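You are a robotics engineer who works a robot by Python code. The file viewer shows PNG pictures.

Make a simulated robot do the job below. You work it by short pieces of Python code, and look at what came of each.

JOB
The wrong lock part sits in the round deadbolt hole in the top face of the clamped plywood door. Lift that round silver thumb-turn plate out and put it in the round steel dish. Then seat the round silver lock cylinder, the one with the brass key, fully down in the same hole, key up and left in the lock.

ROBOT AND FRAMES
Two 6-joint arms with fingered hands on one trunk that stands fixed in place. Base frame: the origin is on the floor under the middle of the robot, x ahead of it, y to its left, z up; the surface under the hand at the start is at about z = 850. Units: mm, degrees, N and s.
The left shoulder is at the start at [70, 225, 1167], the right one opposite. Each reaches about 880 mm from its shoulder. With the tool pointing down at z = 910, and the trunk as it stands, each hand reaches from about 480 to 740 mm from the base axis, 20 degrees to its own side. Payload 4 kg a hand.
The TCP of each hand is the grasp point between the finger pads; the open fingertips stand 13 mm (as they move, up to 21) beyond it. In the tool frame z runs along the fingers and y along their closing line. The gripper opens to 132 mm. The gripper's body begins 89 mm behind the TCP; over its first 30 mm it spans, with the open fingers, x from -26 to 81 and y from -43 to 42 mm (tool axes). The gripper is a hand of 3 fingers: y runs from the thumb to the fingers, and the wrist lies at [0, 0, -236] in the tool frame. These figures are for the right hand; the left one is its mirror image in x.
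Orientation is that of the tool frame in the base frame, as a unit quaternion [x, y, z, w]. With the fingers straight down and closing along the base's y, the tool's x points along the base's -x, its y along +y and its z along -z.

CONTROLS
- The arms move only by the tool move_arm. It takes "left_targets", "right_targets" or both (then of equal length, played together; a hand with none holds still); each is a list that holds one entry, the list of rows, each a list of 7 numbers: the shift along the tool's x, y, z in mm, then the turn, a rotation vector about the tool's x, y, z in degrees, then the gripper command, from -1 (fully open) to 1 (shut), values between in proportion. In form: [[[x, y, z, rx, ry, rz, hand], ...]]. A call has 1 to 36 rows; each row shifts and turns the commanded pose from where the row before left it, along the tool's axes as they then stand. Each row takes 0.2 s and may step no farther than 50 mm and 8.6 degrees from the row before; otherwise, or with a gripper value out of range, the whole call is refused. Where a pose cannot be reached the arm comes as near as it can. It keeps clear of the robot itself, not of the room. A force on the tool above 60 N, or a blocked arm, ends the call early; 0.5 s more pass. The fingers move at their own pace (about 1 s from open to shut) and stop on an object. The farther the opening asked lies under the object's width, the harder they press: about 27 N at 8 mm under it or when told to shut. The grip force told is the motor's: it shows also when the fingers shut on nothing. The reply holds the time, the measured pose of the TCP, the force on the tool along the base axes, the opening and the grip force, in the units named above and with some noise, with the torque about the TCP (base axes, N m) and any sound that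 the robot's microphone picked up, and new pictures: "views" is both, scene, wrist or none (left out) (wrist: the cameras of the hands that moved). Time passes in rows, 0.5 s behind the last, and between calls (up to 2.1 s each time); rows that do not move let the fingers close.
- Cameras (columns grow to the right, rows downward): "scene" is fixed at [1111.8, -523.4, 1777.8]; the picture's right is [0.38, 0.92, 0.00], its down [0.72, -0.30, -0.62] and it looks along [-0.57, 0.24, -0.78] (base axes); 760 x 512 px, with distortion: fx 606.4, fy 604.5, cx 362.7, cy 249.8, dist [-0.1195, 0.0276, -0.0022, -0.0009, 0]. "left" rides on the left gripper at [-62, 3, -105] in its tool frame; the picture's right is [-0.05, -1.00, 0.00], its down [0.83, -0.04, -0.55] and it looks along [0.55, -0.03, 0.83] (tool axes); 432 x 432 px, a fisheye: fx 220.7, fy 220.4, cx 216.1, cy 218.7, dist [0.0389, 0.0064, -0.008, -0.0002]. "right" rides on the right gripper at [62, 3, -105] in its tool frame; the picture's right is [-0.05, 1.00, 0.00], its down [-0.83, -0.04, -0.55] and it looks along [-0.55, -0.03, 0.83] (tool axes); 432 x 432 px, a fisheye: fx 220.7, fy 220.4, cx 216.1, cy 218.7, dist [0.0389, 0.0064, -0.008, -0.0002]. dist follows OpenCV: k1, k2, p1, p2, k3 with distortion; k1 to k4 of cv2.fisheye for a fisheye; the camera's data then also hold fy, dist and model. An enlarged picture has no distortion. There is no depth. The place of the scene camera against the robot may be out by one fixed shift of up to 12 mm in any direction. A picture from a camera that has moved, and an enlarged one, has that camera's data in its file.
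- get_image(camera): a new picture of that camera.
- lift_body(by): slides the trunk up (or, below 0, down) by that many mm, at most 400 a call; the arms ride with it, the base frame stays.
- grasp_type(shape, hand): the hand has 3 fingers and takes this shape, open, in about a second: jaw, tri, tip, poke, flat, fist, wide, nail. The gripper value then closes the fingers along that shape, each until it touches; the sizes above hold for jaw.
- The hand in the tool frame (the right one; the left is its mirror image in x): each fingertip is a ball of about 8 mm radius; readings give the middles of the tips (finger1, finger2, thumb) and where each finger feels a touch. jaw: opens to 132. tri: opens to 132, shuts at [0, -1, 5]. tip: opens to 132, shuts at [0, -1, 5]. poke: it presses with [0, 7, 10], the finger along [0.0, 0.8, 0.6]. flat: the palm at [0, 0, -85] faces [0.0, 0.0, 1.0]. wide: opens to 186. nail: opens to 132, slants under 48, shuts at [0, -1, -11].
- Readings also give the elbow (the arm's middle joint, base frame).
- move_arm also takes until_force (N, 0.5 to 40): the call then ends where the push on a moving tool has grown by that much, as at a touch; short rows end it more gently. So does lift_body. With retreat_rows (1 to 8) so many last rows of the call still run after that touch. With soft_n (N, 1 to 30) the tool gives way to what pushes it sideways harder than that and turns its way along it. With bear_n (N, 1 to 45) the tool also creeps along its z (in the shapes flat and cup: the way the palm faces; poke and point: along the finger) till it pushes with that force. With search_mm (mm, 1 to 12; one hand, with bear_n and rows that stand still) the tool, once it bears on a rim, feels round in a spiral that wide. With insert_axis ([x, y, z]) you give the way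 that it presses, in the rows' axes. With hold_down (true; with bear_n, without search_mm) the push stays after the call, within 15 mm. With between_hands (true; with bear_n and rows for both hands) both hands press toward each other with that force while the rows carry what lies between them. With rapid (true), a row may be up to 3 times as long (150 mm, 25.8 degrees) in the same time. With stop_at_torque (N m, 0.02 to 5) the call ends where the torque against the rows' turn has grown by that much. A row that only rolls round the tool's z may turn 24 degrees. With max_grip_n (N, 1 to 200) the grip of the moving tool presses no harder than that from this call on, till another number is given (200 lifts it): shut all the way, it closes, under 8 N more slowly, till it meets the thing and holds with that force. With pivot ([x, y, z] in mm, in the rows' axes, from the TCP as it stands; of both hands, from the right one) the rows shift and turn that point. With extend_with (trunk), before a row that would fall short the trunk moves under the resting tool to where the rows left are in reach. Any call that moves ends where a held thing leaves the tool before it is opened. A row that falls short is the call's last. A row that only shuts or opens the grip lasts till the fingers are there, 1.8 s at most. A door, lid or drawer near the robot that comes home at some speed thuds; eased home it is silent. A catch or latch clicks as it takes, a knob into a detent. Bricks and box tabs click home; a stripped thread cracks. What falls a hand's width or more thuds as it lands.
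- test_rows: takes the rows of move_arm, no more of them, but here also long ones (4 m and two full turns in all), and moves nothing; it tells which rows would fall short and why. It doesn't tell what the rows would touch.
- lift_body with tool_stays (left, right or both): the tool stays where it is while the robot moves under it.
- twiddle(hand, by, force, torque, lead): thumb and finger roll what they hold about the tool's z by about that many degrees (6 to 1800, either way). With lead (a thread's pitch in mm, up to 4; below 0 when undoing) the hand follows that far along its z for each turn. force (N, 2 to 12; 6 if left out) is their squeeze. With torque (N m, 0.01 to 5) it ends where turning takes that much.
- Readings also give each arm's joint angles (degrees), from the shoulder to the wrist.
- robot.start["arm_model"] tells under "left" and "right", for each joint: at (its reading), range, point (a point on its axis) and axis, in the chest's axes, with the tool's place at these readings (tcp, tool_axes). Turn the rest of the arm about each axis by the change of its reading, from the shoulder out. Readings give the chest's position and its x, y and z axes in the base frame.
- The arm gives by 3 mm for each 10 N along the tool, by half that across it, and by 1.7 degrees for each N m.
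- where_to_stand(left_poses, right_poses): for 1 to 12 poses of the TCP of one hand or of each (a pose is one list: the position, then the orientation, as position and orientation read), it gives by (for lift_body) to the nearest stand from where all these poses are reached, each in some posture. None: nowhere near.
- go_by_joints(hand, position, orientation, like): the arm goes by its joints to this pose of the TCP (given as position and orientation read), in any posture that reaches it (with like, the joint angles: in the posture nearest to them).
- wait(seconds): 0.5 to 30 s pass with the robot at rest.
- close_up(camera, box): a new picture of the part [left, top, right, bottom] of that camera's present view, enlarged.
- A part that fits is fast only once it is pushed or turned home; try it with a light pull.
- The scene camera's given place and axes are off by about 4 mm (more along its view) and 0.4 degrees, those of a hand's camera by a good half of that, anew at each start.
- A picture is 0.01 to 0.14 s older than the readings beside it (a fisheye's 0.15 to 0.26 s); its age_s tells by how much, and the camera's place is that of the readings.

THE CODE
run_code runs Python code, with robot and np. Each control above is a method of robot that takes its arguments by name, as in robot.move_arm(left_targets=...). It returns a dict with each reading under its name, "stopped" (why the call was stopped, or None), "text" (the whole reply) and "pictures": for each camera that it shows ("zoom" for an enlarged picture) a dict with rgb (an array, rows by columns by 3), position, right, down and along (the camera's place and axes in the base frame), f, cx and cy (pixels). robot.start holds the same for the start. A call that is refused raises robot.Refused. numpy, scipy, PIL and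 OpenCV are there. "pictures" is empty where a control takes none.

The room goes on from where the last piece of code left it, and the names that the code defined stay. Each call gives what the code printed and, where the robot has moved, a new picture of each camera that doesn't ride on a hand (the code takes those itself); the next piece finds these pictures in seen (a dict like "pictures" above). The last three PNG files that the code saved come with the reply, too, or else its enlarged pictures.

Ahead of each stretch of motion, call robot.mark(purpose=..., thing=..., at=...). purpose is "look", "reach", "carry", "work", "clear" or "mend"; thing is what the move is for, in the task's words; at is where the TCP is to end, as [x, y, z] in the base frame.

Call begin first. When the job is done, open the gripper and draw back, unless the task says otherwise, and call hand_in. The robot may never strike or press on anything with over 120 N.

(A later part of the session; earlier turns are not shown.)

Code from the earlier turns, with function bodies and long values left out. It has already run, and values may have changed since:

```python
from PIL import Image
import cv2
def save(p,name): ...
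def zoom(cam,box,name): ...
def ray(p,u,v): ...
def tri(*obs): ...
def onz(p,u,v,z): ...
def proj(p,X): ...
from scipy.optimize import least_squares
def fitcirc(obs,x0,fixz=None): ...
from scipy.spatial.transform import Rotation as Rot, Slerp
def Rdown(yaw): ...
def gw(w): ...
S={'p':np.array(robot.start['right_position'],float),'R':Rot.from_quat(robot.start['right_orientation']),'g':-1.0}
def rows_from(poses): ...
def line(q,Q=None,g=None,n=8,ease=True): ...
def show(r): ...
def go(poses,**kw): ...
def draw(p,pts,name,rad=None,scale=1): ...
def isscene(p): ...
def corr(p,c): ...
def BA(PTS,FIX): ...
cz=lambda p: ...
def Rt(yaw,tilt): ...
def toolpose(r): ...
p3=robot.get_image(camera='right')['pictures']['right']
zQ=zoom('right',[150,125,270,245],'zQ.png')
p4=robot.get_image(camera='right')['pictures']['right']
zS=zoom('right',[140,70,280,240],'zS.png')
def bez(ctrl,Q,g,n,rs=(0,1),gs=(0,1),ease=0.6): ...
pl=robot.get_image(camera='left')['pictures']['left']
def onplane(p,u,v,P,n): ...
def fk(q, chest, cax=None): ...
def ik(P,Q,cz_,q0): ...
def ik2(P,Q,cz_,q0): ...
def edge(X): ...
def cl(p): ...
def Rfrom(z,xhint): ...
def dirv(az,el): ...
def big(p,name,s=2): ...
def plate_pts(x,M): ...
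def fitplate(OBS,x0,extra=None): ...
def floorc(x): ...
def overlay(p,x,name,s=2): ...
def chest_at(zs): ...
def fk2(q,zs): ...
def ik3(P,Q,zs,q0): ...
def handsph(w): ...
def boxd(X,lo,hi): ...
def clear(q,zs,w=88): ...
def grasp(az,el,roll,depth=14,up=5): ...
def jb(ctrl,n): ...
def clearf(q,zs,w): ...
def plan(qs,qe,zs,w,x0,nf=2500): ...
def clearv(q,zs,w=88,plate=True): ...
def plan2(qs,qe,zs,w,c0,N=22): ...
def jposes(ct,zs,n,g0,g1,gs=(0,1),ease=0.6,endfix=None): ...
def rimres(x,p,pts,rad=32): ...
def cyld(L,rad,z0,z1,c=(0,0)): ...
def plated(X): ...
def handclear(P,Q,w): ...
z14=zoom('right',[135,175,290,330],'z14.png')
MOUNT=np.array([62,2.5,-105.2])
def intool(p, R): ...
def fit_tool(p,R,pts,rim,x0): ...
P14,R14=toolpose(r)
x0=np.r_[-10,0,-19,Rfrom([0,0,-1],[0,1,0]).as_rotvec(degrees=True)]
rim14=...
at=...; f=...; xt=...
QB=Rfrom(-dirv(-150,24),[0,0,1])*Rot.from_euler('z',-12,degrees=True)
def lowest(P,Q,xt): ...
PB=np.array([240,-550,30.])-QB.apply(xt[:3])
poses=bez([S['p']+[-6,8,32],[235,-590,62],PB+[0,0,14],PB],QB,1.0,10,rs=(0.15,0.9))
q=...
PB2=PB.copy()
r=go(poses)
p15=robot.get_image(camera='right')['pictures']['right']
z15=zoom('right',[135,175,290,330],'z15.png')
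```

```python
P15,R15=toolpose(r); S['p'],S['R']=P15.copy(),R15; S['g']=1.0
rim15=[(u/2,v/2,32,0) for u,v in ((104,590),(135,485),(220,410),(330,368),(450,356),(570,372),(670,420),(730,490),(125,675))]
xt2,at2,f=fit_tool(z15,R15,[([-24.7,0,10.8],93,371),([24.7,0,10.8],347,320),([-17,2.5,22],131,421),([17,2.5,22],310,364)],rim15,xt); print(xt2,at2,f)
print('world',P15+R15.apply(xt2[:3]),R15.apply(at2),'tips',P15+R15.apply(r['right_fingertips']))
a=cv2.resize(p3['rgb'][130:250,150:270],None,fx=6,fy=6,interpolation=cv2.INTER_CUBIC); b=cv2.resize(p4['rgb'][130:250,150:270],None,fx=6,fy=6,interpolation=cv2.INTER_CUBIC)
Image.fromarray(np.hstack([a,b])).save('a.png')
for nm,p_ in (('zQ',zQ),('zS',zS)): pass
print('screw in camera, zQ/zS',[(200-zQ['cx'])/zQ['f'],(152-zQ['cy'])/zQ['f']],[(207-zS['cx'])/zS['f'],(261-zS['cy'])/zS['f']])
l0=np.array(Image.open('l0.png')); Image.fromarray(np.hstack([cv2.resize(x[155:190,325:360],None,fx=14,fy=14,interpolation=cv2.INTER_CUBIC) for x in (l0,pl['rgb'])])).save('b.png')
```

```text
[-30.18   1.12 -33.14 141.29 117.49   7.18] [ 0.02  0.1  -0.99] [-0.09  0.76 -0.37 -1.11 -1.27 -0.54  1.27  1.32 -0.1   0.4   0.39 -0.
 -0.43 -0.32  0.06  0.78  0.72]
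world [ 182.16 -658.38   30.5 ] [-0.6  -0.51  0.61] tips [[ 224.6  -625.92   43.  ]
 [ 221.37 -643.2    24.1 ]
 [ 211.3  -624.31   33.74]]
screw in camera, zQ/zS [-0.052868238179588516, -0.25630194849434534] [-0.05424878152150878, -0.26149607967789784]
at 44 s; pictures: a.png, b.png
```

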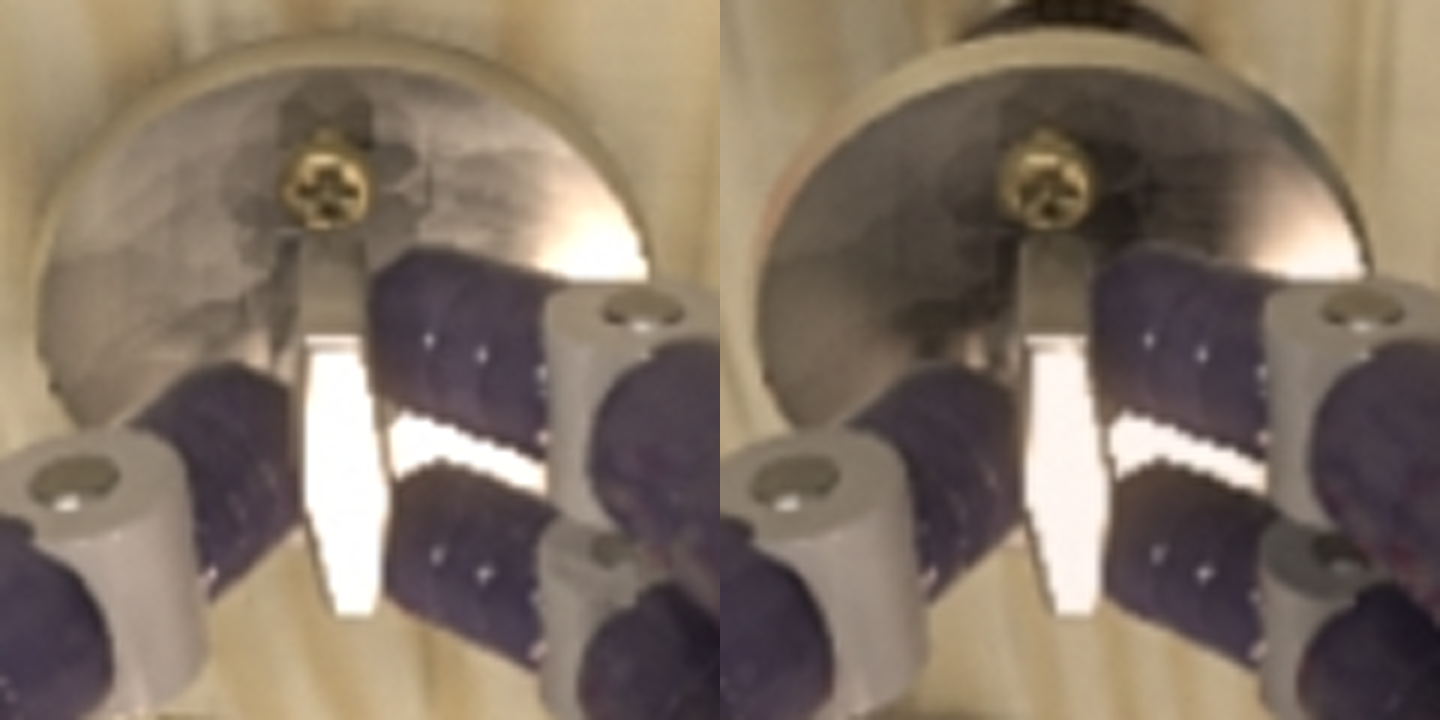

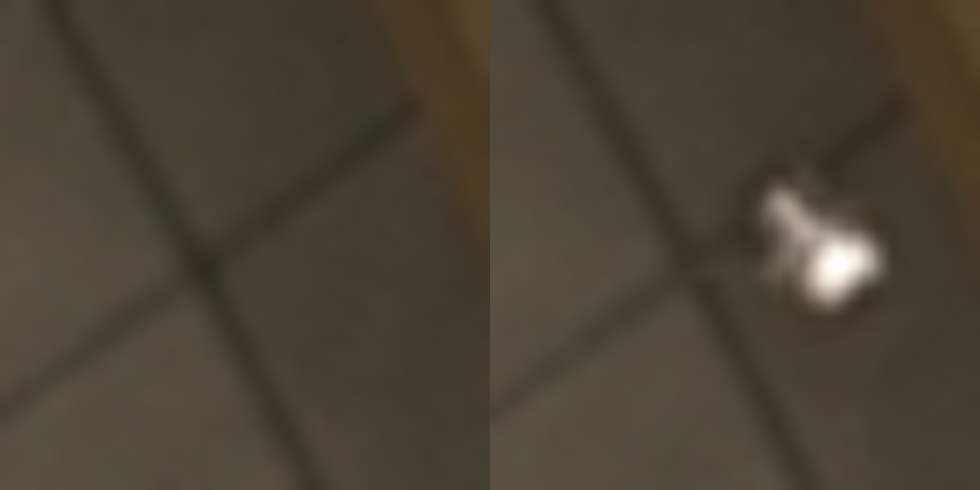

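```python
r=go([(S['p'],S['R'],gw(84))])
r=robot.lift_body(by=-40,tool_stays='right'); show(r); print(r['chest position'],r['trunk travel left (down, up)'])
p16=robot.get_image(camera='right')['pictures']['right']; big(p16,'r16.png')
z16=zoom('right',[135,200,290,355],'z16.png'); big(z16,'z16.png')
```

```text
stopped None | t 45.5
  right_position [216.4, -629.9, 34.4]
  right_orientation [0.839, 0.307, 0.437, -0.105]
  right_contact_force [0.6, 0.5, 0.6]
  right_wrist_torque [0.01, 0.02, -0.01]
  right_width 82.0
  right_finger_force 0.1
  right_fingertips [[12.1, 48.4, 4.4], [-12.4, 49.9, 5.5], [0.0, -50.6, 3.5]]
  right_joint angles [43.2, 65.4, 0.0, 46.8, 92.5, -95.4, -77.6]
  * left_mean force [-0.25, -0.14, -0.13]
  * right_mean force [0.03, -0.2, 0.1]
  * right joints allow a turn about the tool's z of [250.0, -90.0]
stopped None | t 47.0
  right_position [217.1, -631.3, 34.0]
  right_orientation [0.838, 0.308, 0.438, -0.105]
  right_contact_force [-1.3, -1.3, -0.3]
  right_wrist_torque [-0.02, 0.02, -0.01]
  right_width 81.9
  right_finger_force 0.1
  right_fingertips [[12.1, 48.4, 4.4], [-12.4, 49.9, 5.5], [0.0, -50.6, 3.5]]
  right_joint angles [68.4, 79.6, 0.0, 57.2, 66.5, -84.8, -78.2]
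[8.3, 0.7, 469.9] [-4.0, 836.0]
z16.png {'position': array([ 174.2, -654.3,  144.2]), 'right': array([ 0.58, -0.81,  0.05]), 'down': array([-0.75, -0.56, -0.34]), 'along': array([ 0.3 ,  0.16, -0.94]), 'f': 522.0, 'cx': 226.6, 'cy': 47.9, 'age_s': 0.166} (432, 432, 3)
at 47 s; pictures: scene, r16.png, z16.png
```

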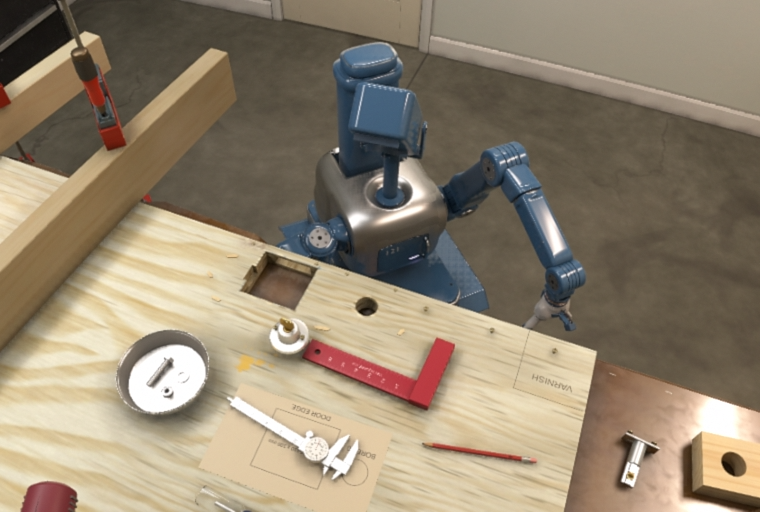

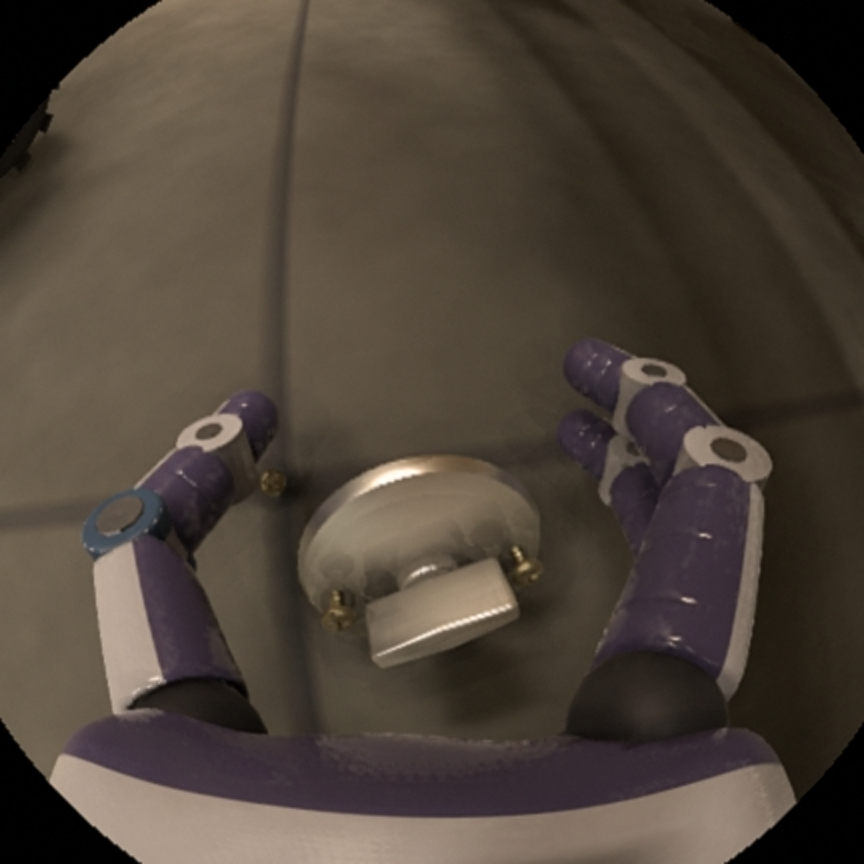

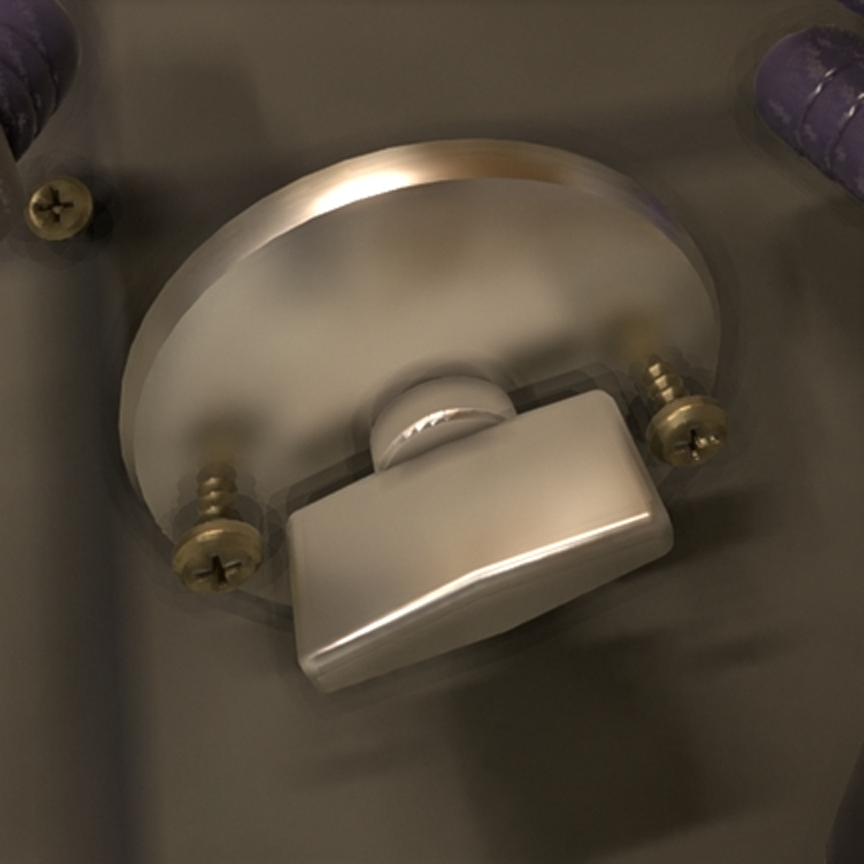

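```python
P16,R16=toolpose(r)
rim16=[(u/2,v/2,32,0) for u,v in ((134,440),(152,365),(215,280),(320,213),(440,180),(550,183),(640,218),(700,280),(717,340),(150,510))]
xt3,at3,f=fit_tool(z16,R16,[([-24.7,0,10.8],109,287),([24.7,0,10.8],348,222)],rim16,xt2); print(xt3,at3,f)
Pc16=p16['position']-R16.apply(MOUNT); Pm=(P16+Pc16+P15)/3; print(P16,Pc16,P15)
Cw=Pm+R16.apply(xt3[:3]); Aw=R16.apply(at3); print(Cw,Aw,np.degrees(np.arctan2(Aw[1],Aw[0])),np.degrees(np.arcsin(Aw[2])),'rim low',Cw[2]-4.7*Aw[2]-33*np.sqrt(1-Aw[2]**2))
def overlay_t(p,R,x,name,s=2):
    q=intool(p,R); im=cv2.resize(p['rgb'],None,fx=s,fy=s,interpolation=cv2.INTER_CUBIC); th=np.linspace(0,2*np.pi,60); Q=Rot.from_rotvec(x[3:],degrees=True)
    for rr,zz in ((32,0),(33,-4.7)):
        uv=(proj(q,x[:3]+Q.apply(np.c_[rr*np.cos(th),rr*np.sin(th),zz+0*th]))+.5)*s-.5
        cv2.polylines(im,[np.int32(uv*16)],True,(0,255,0),1,cv2.LINE_AA,4)
    Image.fromarray(im).save(name)
overlay_t(z16,R16,xt3,'a.png')
```

```text
[-29.73   2.55 -31.26 135.43 126.11  18.38] [ 0.07  0.21 -0.98] [-0.1  -0.06  0.03 -0.09  0.02  0.03  0.08 -0.02 -0.01  0.03  0.02  0.06
 -0.09 -0.06]
[ 217.1 -631.3   34. ] [ 216.66 -631.73   31.93] [ 216.6 -630.    34.8]
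[ 184.73 -659.57   28.64] [-0.49 -0.57  0.66] -130.98927316686596 41.10966185380773 rim low 0.6846256854726747
at 47 s; pictures: a.png
```

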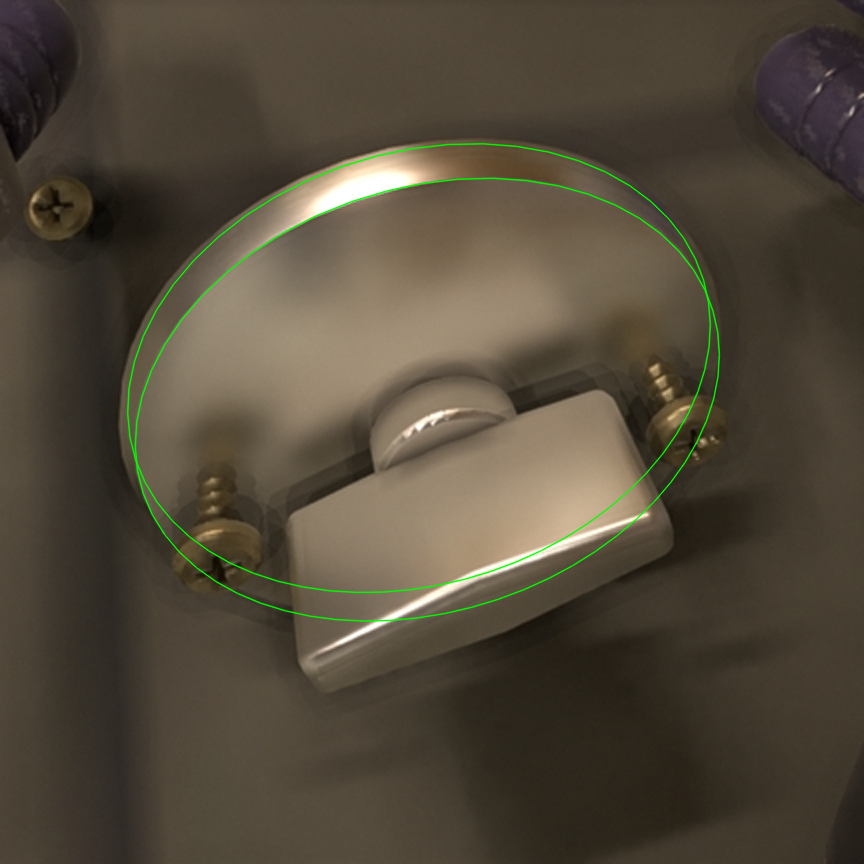

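```python
S['p']=Pm.copy(); S['R']=R16
Cp=Cw.copy(); Ap=Aw.copy(); E=(R16*Rot.from_rotvec(xt3[3:],degrees=True)).as_matrix().T
QH=Rfrom(-dirv(-140,41),[0,0,1])*Rot.from_euler('z',-8,degrees=True)
CH=np.array([181.0,-656.0,28.6])
H=CH+QH.apply([0,0,2.5+3.0-4.5])
yv=QH.apply([0,1,0])
poses=line(H+5*yv,QH,gw(82),n=5)
poses+=[(H+3*yv,QH,gw(76)),(H+0*yv,QH,gw(71))]
q=r['right_joint angles']
for P,Q,g in poses:
    q,e=ik3(P,Q,470,q); w=66*(1-g); T=P+Q.apply([[12,w/2+8,5],[-12,w/2+8,5],[0,-w/2-8,4]])
    print(P.round(),handclear(P,Q,w),q.round(),round(e,1),round(643-edge(fk2(q,470)[0][5])/2**.5),((T-Cp)@E.T).round().tolist(),T[2].round())
t=robot.test_rows(right_targets=[rows_from(poses)])['text']; print(t)
```

```text
[ 212. -635.   33.] [18. 17. 18. 15.] [ 65.  78.   0.  55.  68. -87. -78.] 0.0 77 [[56.0, 36.0, -19.0], [54.0, 12.0, -20.0], [-43.0, 30.0, -38.0]] [ 184. -595.   26.]
[ 205. -641.   32.] [15. 16. 16. 15.] [ 60.  76.   0.  52.  72. -90. -79.] 0.0 73 [[54.0, 30.0, -14.0], [53.0, 6.0, -15.0], [-44.0, 22.0, -31.0]] [ 175. -602.   24.]
[ 197. -649.   30.] [11. 14. 14. 15.] [ 54.  74.   0.  48.  76. -93. -79.] 0.0 68 [[52.0, 23.0, -8.0], [52.0, -1.0, -9.0], [-46.0, 13.0, -23.0]] [ 166. -610.   23.]
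[ 190. -655.   29.] [10. 13. 12. 15.] [ 48.  72.   0.  44.  79. -95. -78.] 0.0 64 [[50.0, 17.0, -3.0], [50.0, -7.0, -3.0], [-47.0, 5.0, -15.0]] [ 158. -618.   22.]
[ 185. -659.   28.] [ 9. 12. 11. 15.] [ 45.  71.   0.  42.  82. -96. -78.] 0.0 61 [[49.0, 13.0, 0.0], [49.0, -11.0, 0.0], [-48.0, -1.0, -10.0]] [ 153. -623.   21.]
[ 184. -658.   28.] [ 5. 12. 13. 15.] [ 45.  72.   0.  42.  81. -96. -78.] 0.0 63 [[44.0, 13.0, -0.0], [44.0, -11.0, -0.0], [-47.0, -1.0, -10.0]] [ 154. -623.   21.]
[ 182. -656.   28.] [-1. 12. 16. 15.] [ 46.  72.   0.  43.  80. -96. -79.] 0.0 66 [[39.0, 13.0, -1.0], [39.0, -11.0, -1.0], [-48.0, -1.0, -10.0]] [ 153. -623.   21.]
every row is in reach
right fingertips at the last pose, as now bent (base frame): [[223.0, -681.0, 39.0], [214.0, -694.0, 21.0], [147.0, -617.0, 20.0]]
at 47 s; pictures: scene
```

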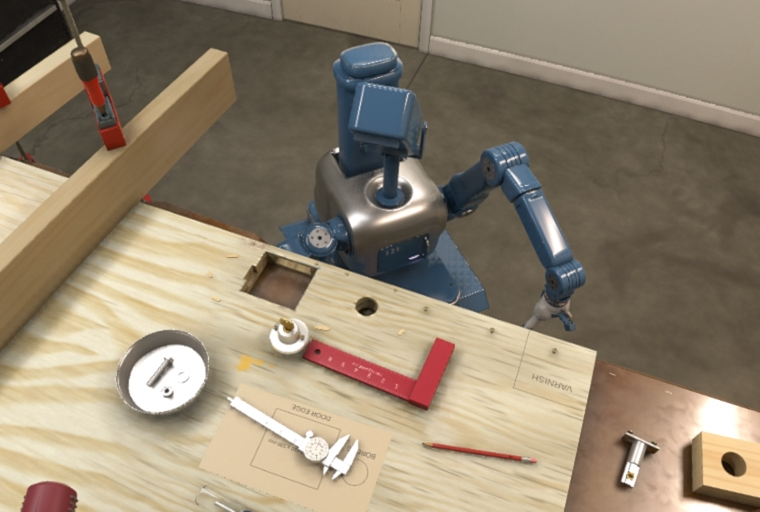

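```python
QH=Rfrom(-dirv(-140,41),[0,0,1])*Rot.from_euler('z',-11,degrees=True); yv=QH.apply([0,1,0])
H=CH+QH.apply([0,0,1.5])
poses=line(H+2*yv,QH,gw(82),n=5)
poses+=[(H+1*yv,QH,gw(75)),(H-0.5*yv,QH,gw(70)),(H-2.5*yv,QH,gw(69))]
for P,Q,g in poses: print(P.round(),handclear(P,Q,66*(1-g)))
r=go(poses,until_force=8)
p17=robot.get_image(camera='right')['pictures']['right']; big(p17,'r17.png')
z17=zoom('right',[120,110,300,290],'z17.png'); big(z17,'z17.png')
```

```text
[ 212. -635.   33.] [18. 17. 18. 15.]
[ 204. -641.   31.] [14. 15. 17. 15.]
[ 196. -647.   30.] [10. 13. 15. 15.]
[ 188. -653.   29.] [ 7. 11. 14. 15.]
[ 183. -657.   28.] [ 7. 10. 14. 15.]
[ 183. -656.   28.] [ 2. 10. 14. 15.]
[ 182. -655.   28.] [-1. 10. 16. 15.]
[ 180. -654.   27.] [-4. 10. 18. 15.]
stopped None | t 49.8
  right_position [178.2, -653.0, 26.8]
  right_orientation [0.821, 0.392, 0.403, -0.103]
  right_contact_force [0.0, 0.1, -0.2]
  right_wrist_torque [0.01, -0.01, 0.0]
  right_width 67.9
  right_finger_force 0.1
  right_fingertips [[12.0, 41.8, 4.8], [-12.3, 40.7, 4.5], [0.2, -43.2, 4.2]]
  right_joint angles [47.4, 72.5, 0.0, 44.8, 78.9, -95.2, -83.3]
  * right joints allow a turn about the tool's z of [250.0, -90.0]
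z17.png {'position': array([ 143.2, -671.7,  142.8]), 'right': array([ 0.71, -0.7 ,  0.11]), 'down': array([-0.66, -0.71, -0.26]), 'along': array([ 0.26,  0.11, -0.96]), 'f': 464.7, 'cx': 232.2, 'cy': 265.1, 'age_s': 0.157} (432, 432, 3)
at 50 s; pictures: scene, r17.png, z17.png
```

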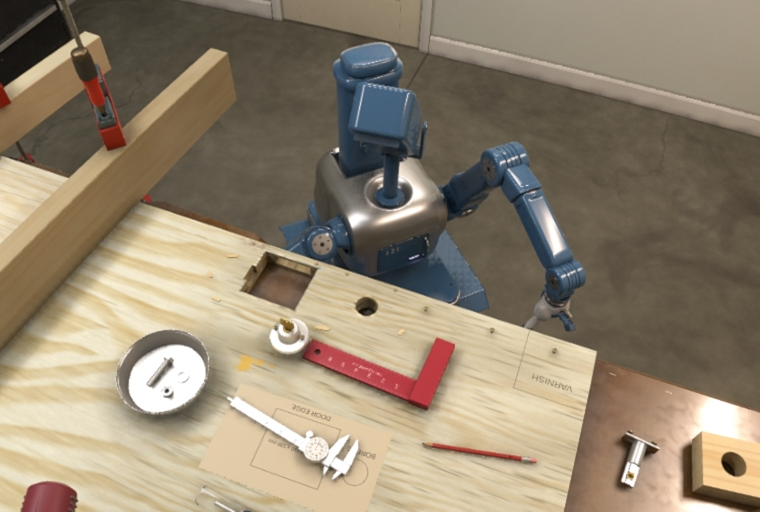

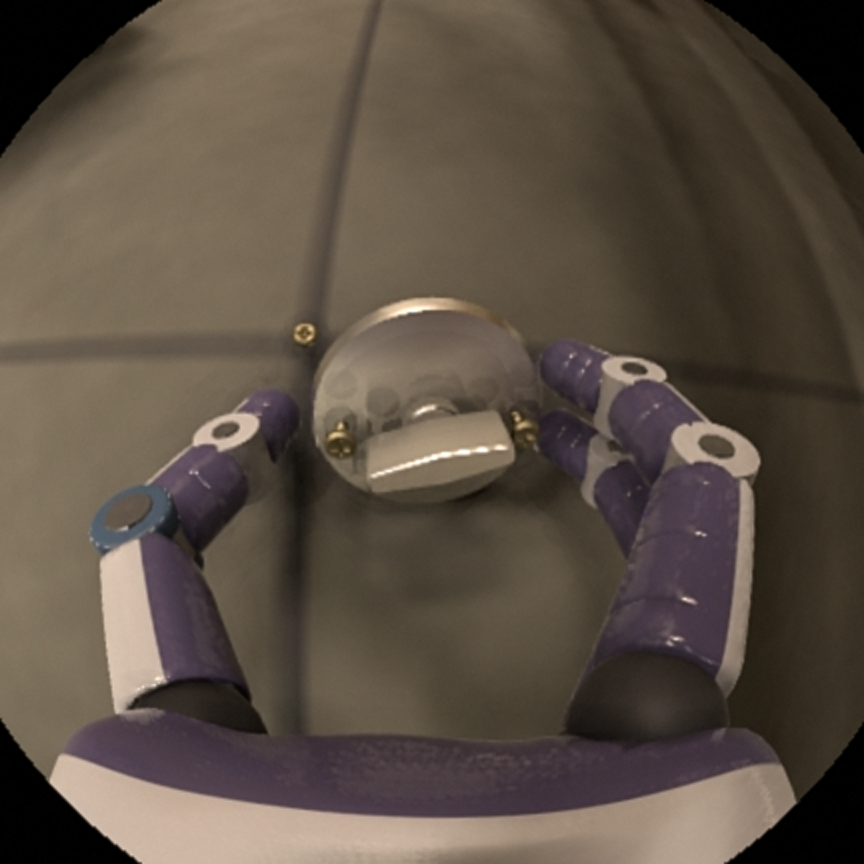

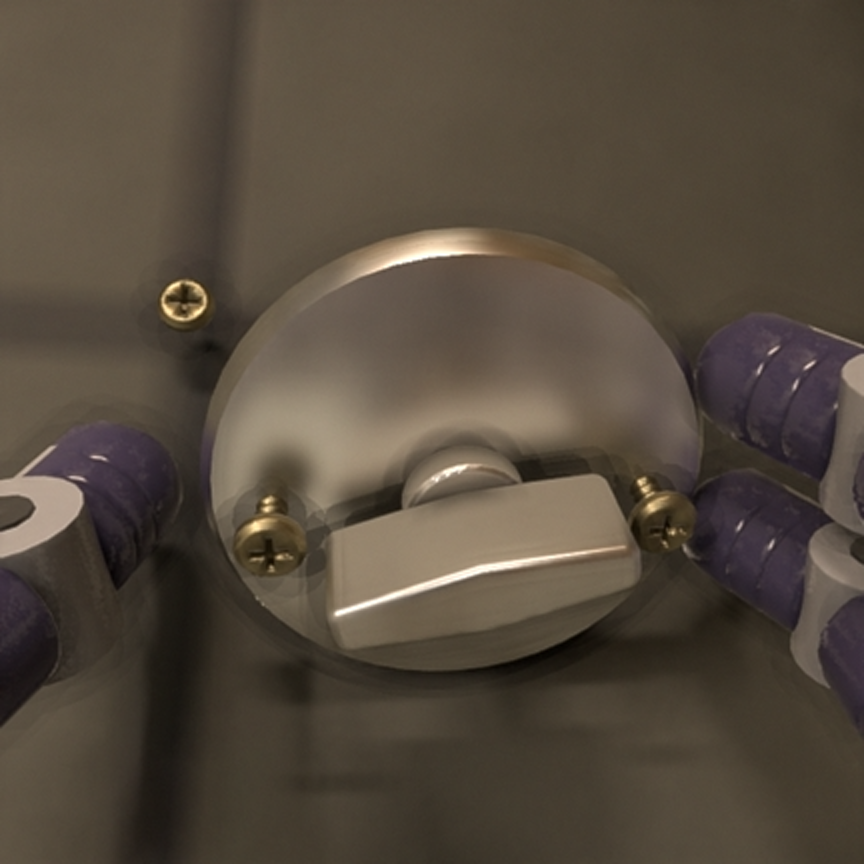

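```python
P17,R17=toolpose(r)
rim17=[(u/2,v/2,32,0) for u,v in ((211,480),(225,405),(275,330),(360,274),(460,254),(560,268),(640,318),(690,400),(235,570),(330,648),(440,671),(545,650),(630,595))]
xt4,at4,f=fit_tool(z17,R17,[([-24.7,0,10.8],134.5,277),([24.7,0,10.8],333,265)],rim17,np.r_[0,0,0,xt3[3:]]); print(xt4,at4,f)
Q4=Rot.from_rotvec(xt4[3:],degrees=True); print('tips in plate frame',Q4.inv().apply(np.array(r['right_fingertips'])-xt4[:3]))
Aw=R17.apply(at4); print(P17+R17.apply(xt4[:3]),np.degrees(np.arctan2(Aw[1],Aw[0])),np.degrees(np.arcsin(Aw[2])))
overlay_t(z17,R17,xt4,'a.png')
q_=intool(z17,R17); print(proj(q_,np.array(r['right_fingertips']))*2)
```

```text
[ -1.14   5.08  -0.74 127.01 135.58   6.18] [-0.03  0.12 -0.99] [-0.32 -0.09 -0.02 -0.13 -0.08  0.01  0.16  0.2  -0.03  0.04 -0.11 -0.1
  0.21 -0.19  0.01  0.07 -0.  ]
tips in plate frame [[ 36.21  15.43  -1.54]
 [ 36.63  -8.88  -0.65]
 [-47.33  -1.98 -10.66]]
[ 181.04 -657.41   27.18] -130.9655338950829 40.153469528681754
[[740.96 370.02]
 [714.32 529.  ]
 [108.11 482.21]]
at 50 s; pictures: a.png
```

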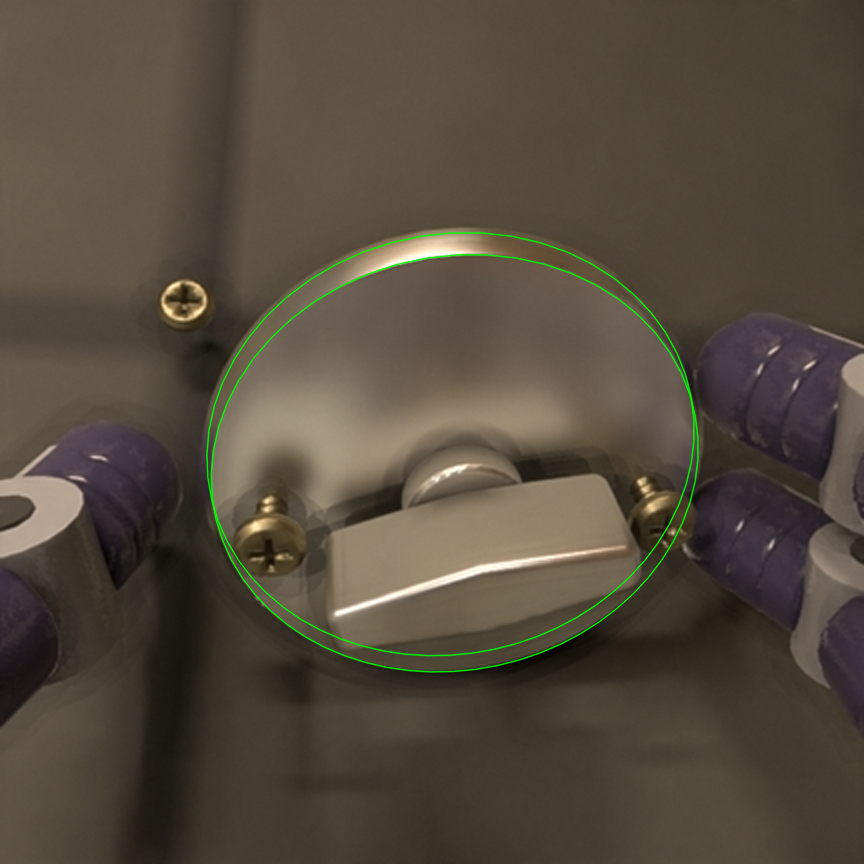

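```python
P0_,Q0_=S['p'].copy(),S['R']; piv=P0_+Q0_.apply([0,38,3]); left=dirv(133,0)
poses=[]
for push,yaw,dep in ((3,0,0),(6.5,1.5,0),(10,3.5,1),(12,5.5,2.2),(12,6,2.8)):
    Y=Rot.from_euler('z',yaw,degrees=True); Q=Y*Q0_
    poses.append((piv+Y.apply(P0_-piv)+push*left+Q.apply([-0.3*dep,0,dep]),Q,S['g']))
q=r['right_joint angles']
for P,Q,g in poses:
    q,e=ik3(P,Q,470,q); print(P.round(1),handclear(P,Q,68)[1:],q.round(),round(e,1),round(643-edge(fk2(q,470)[0][5])/2**.5))
t=robot.test_rows(right_targets=[rows_from(poses)])['text']; print(t)
if t.startswith('every'):
    r=go(poses,until_force=8)
    p18=robot.get_image(camera='right')['pictures']['right']
    z18=zoom('right',[120,110,300,290],'z18.png'); big(z18,'z18.png')
```

```text
[ 178.  -651.4   27.3] [10. 20. 15.] [ 48.  73.   0.  45.  78. -95. -83.] 0.0 72
[ 175.  -649.6   27.3] [10. 21. 15.] [ 47.  72.   0.  44.  78. -96. -84.] 0.0 70
[ 172.3 -647.8   26.4] [ 9. 22. 15.] [ 44.  71.   0.  43.  79. -97. -85.] 0.0 67
[ 170.7 -646.9   25.3] [ 8. 22. 15.] [ 41.  70.   0.  40.  81. -99. -85.] 0.0 63
[ 170.7 -647.    24.8] [ 7. 20. 23.] [ 41.  70.   0.  39.  81. -99. -85.] 0.0 61
every row is in reach
right fingertips at the last pose, as now bent (base frame): [[209.0, -661.0, 36.0], [201.0, -675.0, 18.0], [138.0, -619.0, 16.0]]
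stopped None | t 51.2
  right_position [168.5, -646.9, 24.9]
  right_orientation [0.8, 0.435, 0.394, -0.124]
  right_contact_force [0.2, 0.0, 0.5]
  right_wrist_torque [0.01, 0.02, -0.01]
  right_width 68.8
  right_finger_force 0.0
  right_fingertips [[11.9, 43.4, 5.3], [-11.7, 42.0, 5.0], [0.2, -43.2, 4.2]]
  right_joint angles [40.7, 69.9, 0.0, 39.8, 81.0, -99.1, -85.4]
  * right_touch [[9.7, 35.9, 5.1], None, None]
  * right joints allow a turn about the tool's z of [250.0, -80.0]
z18.png {'position': array([ 136.9, -669.4,  139.4]), 'right': array([ 0.78, -0.62,  0.11]), 'down': array([-0.58, -0.77, -0.25]), 'along': array([ 0.24,  0.14, -0.96]), 'f': 464.7, 'cx': 232.2, 'cy': 265.1, 'age_s': 0.158} (432, 432, 3)
at 51 s; pictures: scene, z18.png
```

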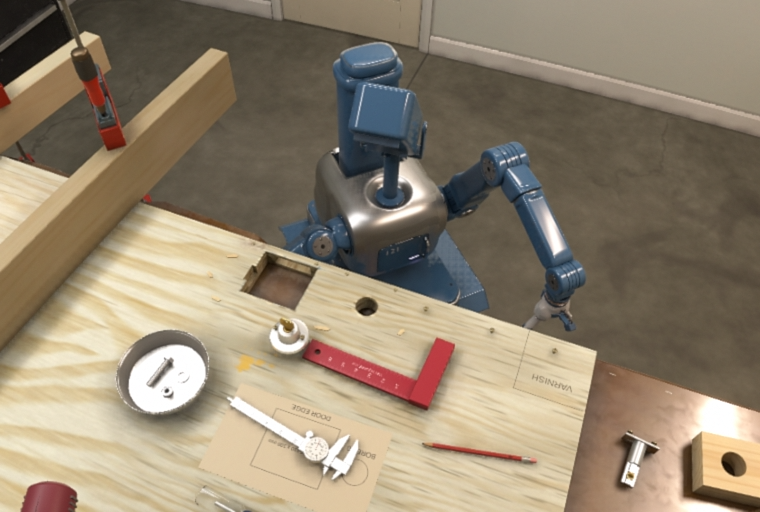

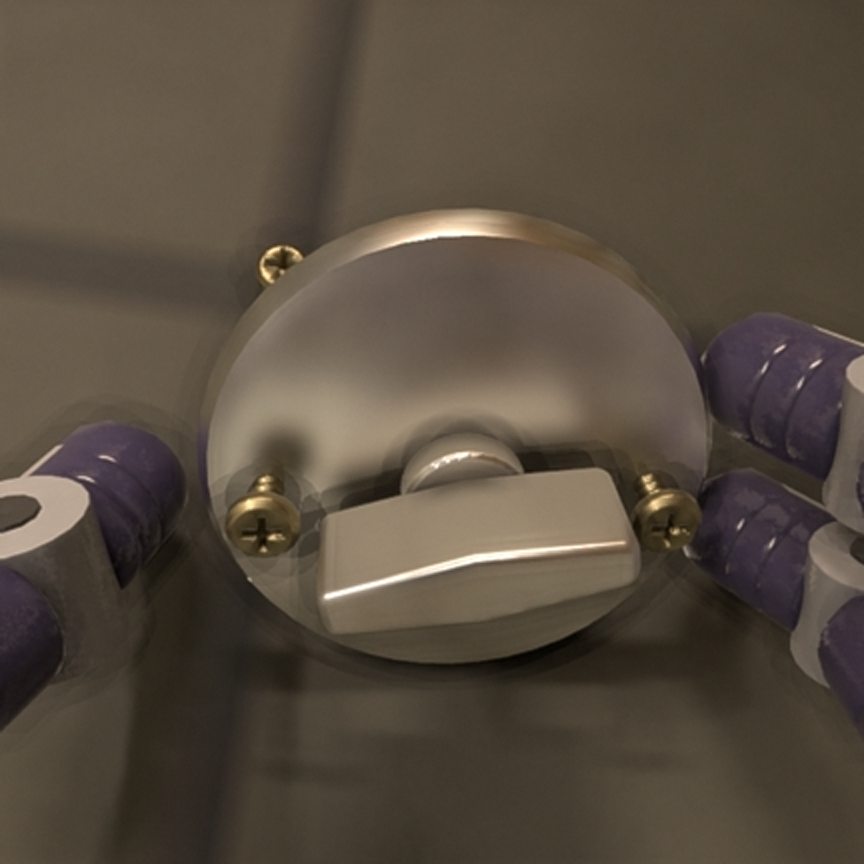

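```python
P18,R18=toolpose(r)
rim18=[(u/2,v/2,32,0) for u,v in ((206,470),(222,390),(275,308),(360,255),(460,236),(560,250),(645,305),(697,390),(225,550),(320,635),(440,662),(545,645),(635,590))]
xt5,at5,f=fit_tool(z18,R18,[([-24.7,0,10.8],131,267),([24.7,0,10.8],334,264.5)],rim18,xt4); print(xt5,at5,f)
Q5=Rot.from_rotvec(xt5[3:],degrees=True); print('tips in plate frame',Q5.inv().apply(np.array(r['right_fingertips'])-xt5[:3]),Q5.inv().apply(np.array(r['right_touch'][0])-xt5[:3]))
Aw=R18.apply(at5); print(P18+R18.apply(xt5[:3]),np.degrees(np.arctan2(Aw[1],Aw[0])),np.degrees(np.arcsin(Aw[2])))
```

```text
[  1.37   5.01  -2.08 123.95 137.53   4.31] [-0.04  0.1  -0.99] [-0.34 -0.03  0.04 -0.05 -0.03 -0.24  0.19  0.18 -0.    0.11 -0.21 -0.1
  0.44 -0.09 -0.28  0.13  0.18]
tips in plate frame [[ 37.66  14.3   -4.07]
 [ 38.65  -9.3   -3.05]
 [-46.98  -6.38 -10.79]] [30.44 11.33 -4.5 ]
[ 171.81 -650.16   28.  ] -126.47707300645916 39.96912603445901
at 51 s; pictures: none, as the robot has not moved
```

```python
ct5=xt5[:3]+[0,-2.3,0]
Cw=S['p']+S['R'].apply(ct5); Qp=S['R']*Q5; Aw=Qp.apply([0,0,1])
print(Cw,np.degrees(np.arctan2(*(-S['R'].apply([0,0,1]))[1::-1])))
for az,el,ro in ((-132,47,-17),(-132,48,-19),(-131,46,-17),(-133,49,-20)):
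    Q=Rfrom(-dirv(az,el),[0,0,1])*Rot.from_euler('z',ro,degrees=True)
    mid=Cw-2.4*Aw
    P=mid-Q.apply([0,1.5,4.7-2.2])
    T=P+Q.apply([[12,40.7,5],[-12,40.7,5],[0,-39.5,4.1]])
    q,e=ik3(P,Q,470,r['right_joint angles'])
    print((az,el,ro),P.round(1),'d',(-Qp.inv().apply(T-mid)[:,2]).round(1),'z',T[:,2].round(),handclear(P,Q,70)[1:],q.round(),round(e,1),round(643-edge(fk2(q,470)[0][5])/2**.5))
```

```text
[ 172.2  -648.91   27.56] -134.0
(-132, 47, -17) [ 170.9 -648.    27.6] d [ 2.8 -0.5  3. ] z [40. 24. 17.] [ 7. 13. 15.] [ 68.  80.   0.  50.  52. -83. -91.] 0.0 55
(-132, 48, -19) [ 170.9 -648.    27.6] d [ 3.4 -0.3  2.6] z [40. 25. 16.] [ 6. 12. 15.] [ 76.  84.   0.  51.  44. -79. -91.] 0.0 55
(-131, 46, -17) [ 170.9 -648.    27.5] d [2.9 0.  2.7] z [40. 24. 17.] [ 7. 12. 15.] [ 60.  77.   0.  47.  59. -87. -92.] 0.0 52
(-133, 49, -20) [ 170.9 -647.9   27.6] d [ 3.5 -0.8  2.7] z [40. 26. 16.] [ 6. 13. 15.] [ 88.  90.   0.  53.  31. -74. -86.] 1.5 57
at 51 s; pictures: none, as the robot has not moved
```

```python
az,el,ro=-133.3,46.5,-21
QK=Rfrom(-dirv(az,el),[0,0,1])*Rot.from_euler('z',ro,degrees=True)
K=mid-QK.apply([0,1.3,4.7-2.2])
T=K+QK.apply([[12,40.7,5],[-12,40.7,5],[0,-39.5,4.1]]); q,e=ik3(K,QK,470,r['right_joint angles'])
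print(K,'d',(-Qp.inv().apply(T-mid)[:,2]).round(1),handclear(K,QK,70)[1:],q.round(),round(643-edge(fk2(q,470)[0][5])/2**.5), 'now',round(643-edge(fk2(r['right_joint angles'],470)[0][5])/2**.5))
poses=line(K,QK,gw(73),n=4,ease=False)
t=robot.test_rows(right_targets=[rows_from(poses)])['text']; print(t)
if t.startswith('every'):
    r=go(poses,until_force=6)
    p19=robot.get_image(camera='right')['pictures']['right']
    z19=zoom('right',[120,110,300,290],'z19.png'); big(z19,'z19.png')
```

```text
[ 171.   -648.09   27.52] d [ 2.4 -0.9  3.4] [ 5. 14. 15.] [ 67.  80.   0.  50.  54. -83. -95.] 58 now 63
every row is in reach
right fingertips at the last pose, as now bent (base frame): [[212.0, -656.0, 42.0], [206.0, -673.0, 27.0], [135.0, -626.0, 14.0]]
stopped None | t 52.5
  right_position [169.9, -648.2, 27.1]
  right_orientation [0.773, 0.515, 0.362, -0.082]
  right_contact_force [-0.6, 0.0, 0.1]
  right_wrist_torque [0.02, 0.0, 0.0]
  right_width 72.1
  right_finger_force 0.0
  right_fingertips [[11.6, 43.7, 5.2], [-12.8, 43.8, 5.0], [0.3, -45.2, 3.9]]
  right_joint angles [65.9, 79.9, 0.0, 50.0, 55.0, -83.4, -94.9]
  * right joints allow a turn about the tool's z of [260.0, -70.0]
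z19.png {'position': array([ 135.6, -656.2,  143.5]), 'right': array([ 0.84, -0.49,  0.21]), 'down': array([-0.47, -0.87, -0.14]), 'along': array([ 0.25,  0.02, -0.97]), 'f': 464.7, 'cx': 232.2, 'cy': 265.1, 'age_s': 0.159} (432, 432, 3)
at 53 s; pictures: scene, z19.png
```

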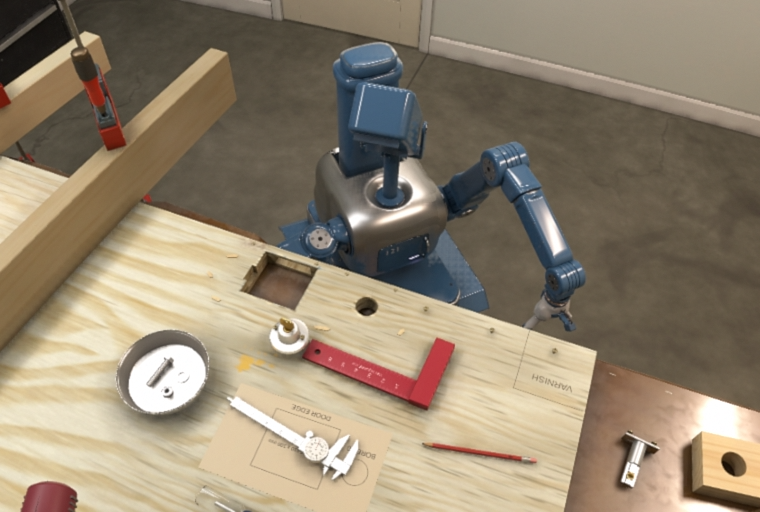

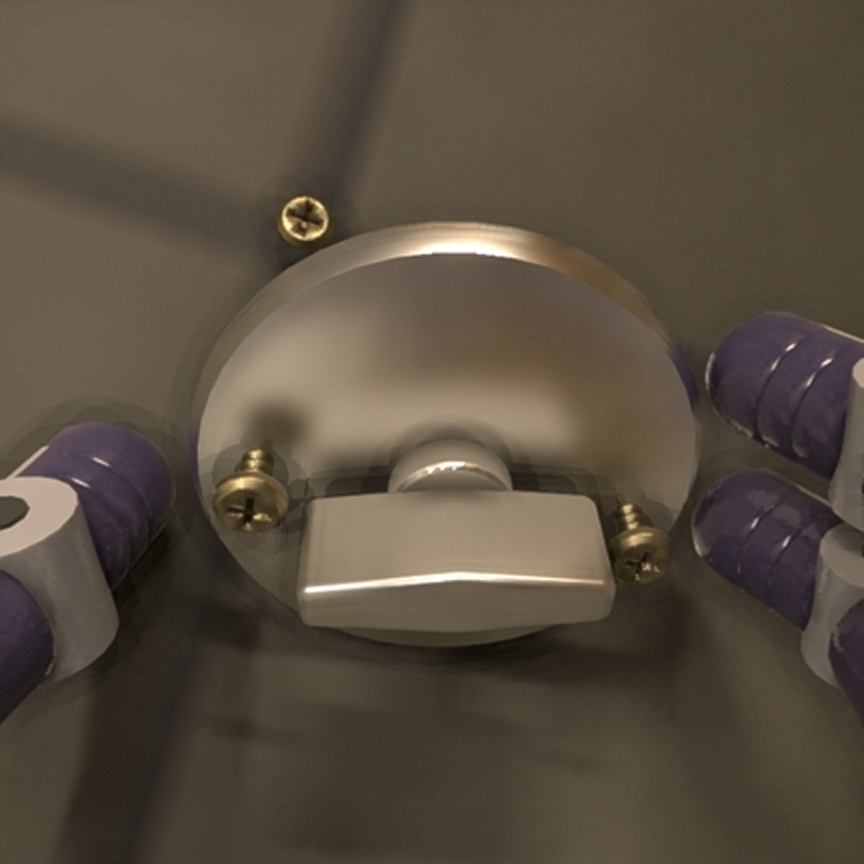

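```python
P19,R19=toolpose(r)
rim19=[(u/2,v/2,32,0) for u,v in ((197,450),(215,385),(275,312),(365,266),(460,253),(560,270),(640,320),(690,400),(696,460),(225,555),(440,645),(670,540))]
xt6,at6,f=fit_tool(z19,R19,[([-24.7,0,10.8],124.5,255.5),([24.7,0,10.8],320.5,282)],rim19,xt5); print(xt6,at6,f)
Q6=Rot.from_rotvec(xt6[3:],degrees=True); print('tips in plate frame',Q6.inv().apply(np.array(r['right_fingertips'])-xt6[:3]+[0,2.3,0]))
overlay_t(z19,R19,xt6,'a.png')
```

```text
[  1.03   3.59  -1.93 112.79 151.31  -4.38] [-0.15  0.05 -0.99] [-0.18  0.2   0.39  0.43 -0.07 -0.17 -0.05 -0.   -0.03  0.08 -0.1  -0.14
 -0.    0.65 -0.33  0.74]
tips in plate frame [[ 38.26  21.37  -6.32]
 [ 45.13  -1.72  -2.46]
 [-43.68 -14.88  -8.16]]
at 53 s; pictures: a.png
```

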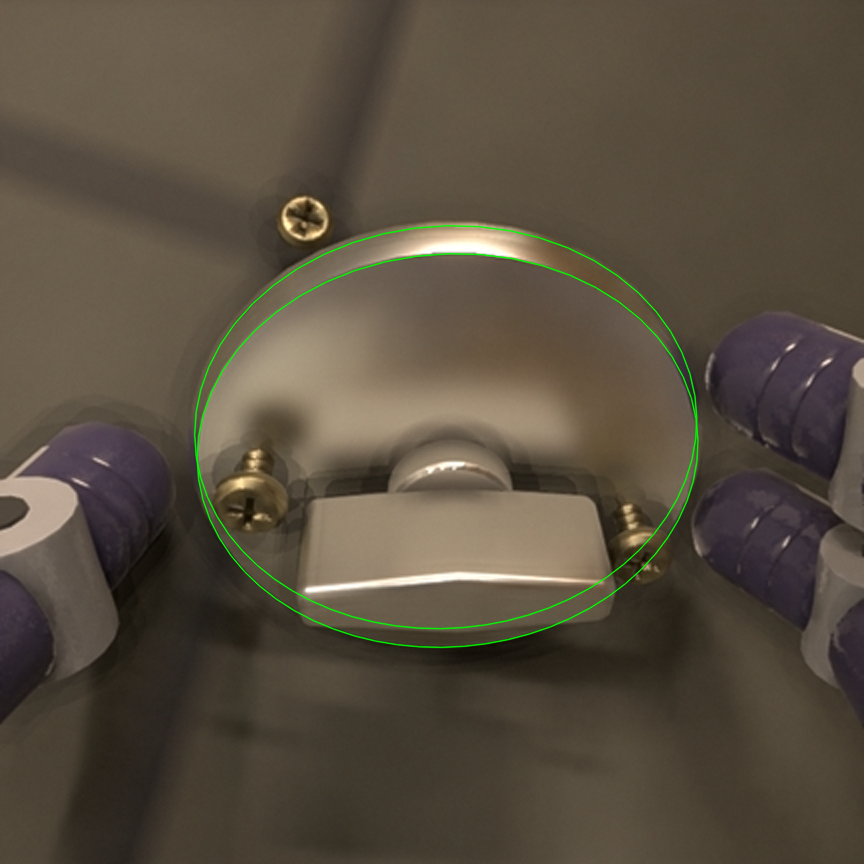

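```python
K2=K+QK.apply([0.3,0,-1.5])
r=go([(K2,QK,gw(68)),(K2,QK,gw(62)),(K2,QK,1.0),(K2,QK,1.0),(K2,QK,1.0)],max_grip_n=9)
p20=robot.get_image(camera='right')['pictures']['right']
z20=zoom('right',[120,110,300,290],'z20.png'); big(z20,'z20.png')
```

```text
stopped None | t 54.0
  right_position [169.1, -648.1, 27.7]
  right_orientation [0.773, 0.515, 0.361, -0.083]
  right_contact_force [0.1, 0.9, -0.6]
  right_wrist_torque [0.0, 0.02, 0.02]
  right_width 59.5
  right_finger_force 8.8
  right_fingertips [[12.6, 38.6, 5.0], [-11.6, 38.3, 4.6], [0.0, -38.5, 4.0]]
  right_joint angles [66.8, 80.4, 0.0, 50.1, 54.0, -83.2, -94.6]
  * left_mean force [0.27, 0.12, 0.07]
  * right_mean force [0.0, -0.13, 0.18]
  * right_touch [[10.2, 33.0, 6.0], [-9.5, 32.7, 3.8], [-0.9, -32.0, 2.3]]
  * right joints allow a turn about the tool's z of [260.0, -70.0]
z20.png {'position': array([ 136.9, -657.8,  144.4]), 'right': array([ 0.84, -0.49,  0.21]), 'down': array([-0.47, -0.87, -0.14]), 'along': array([ 0.25,  0.02, -0.97]), 'f': 464.7, 'cx': 232.2, 'cy': 265.1, 'age_s': 0.186} (432, 432, 3)
at 54 s; pictures: scene, z20.png
```

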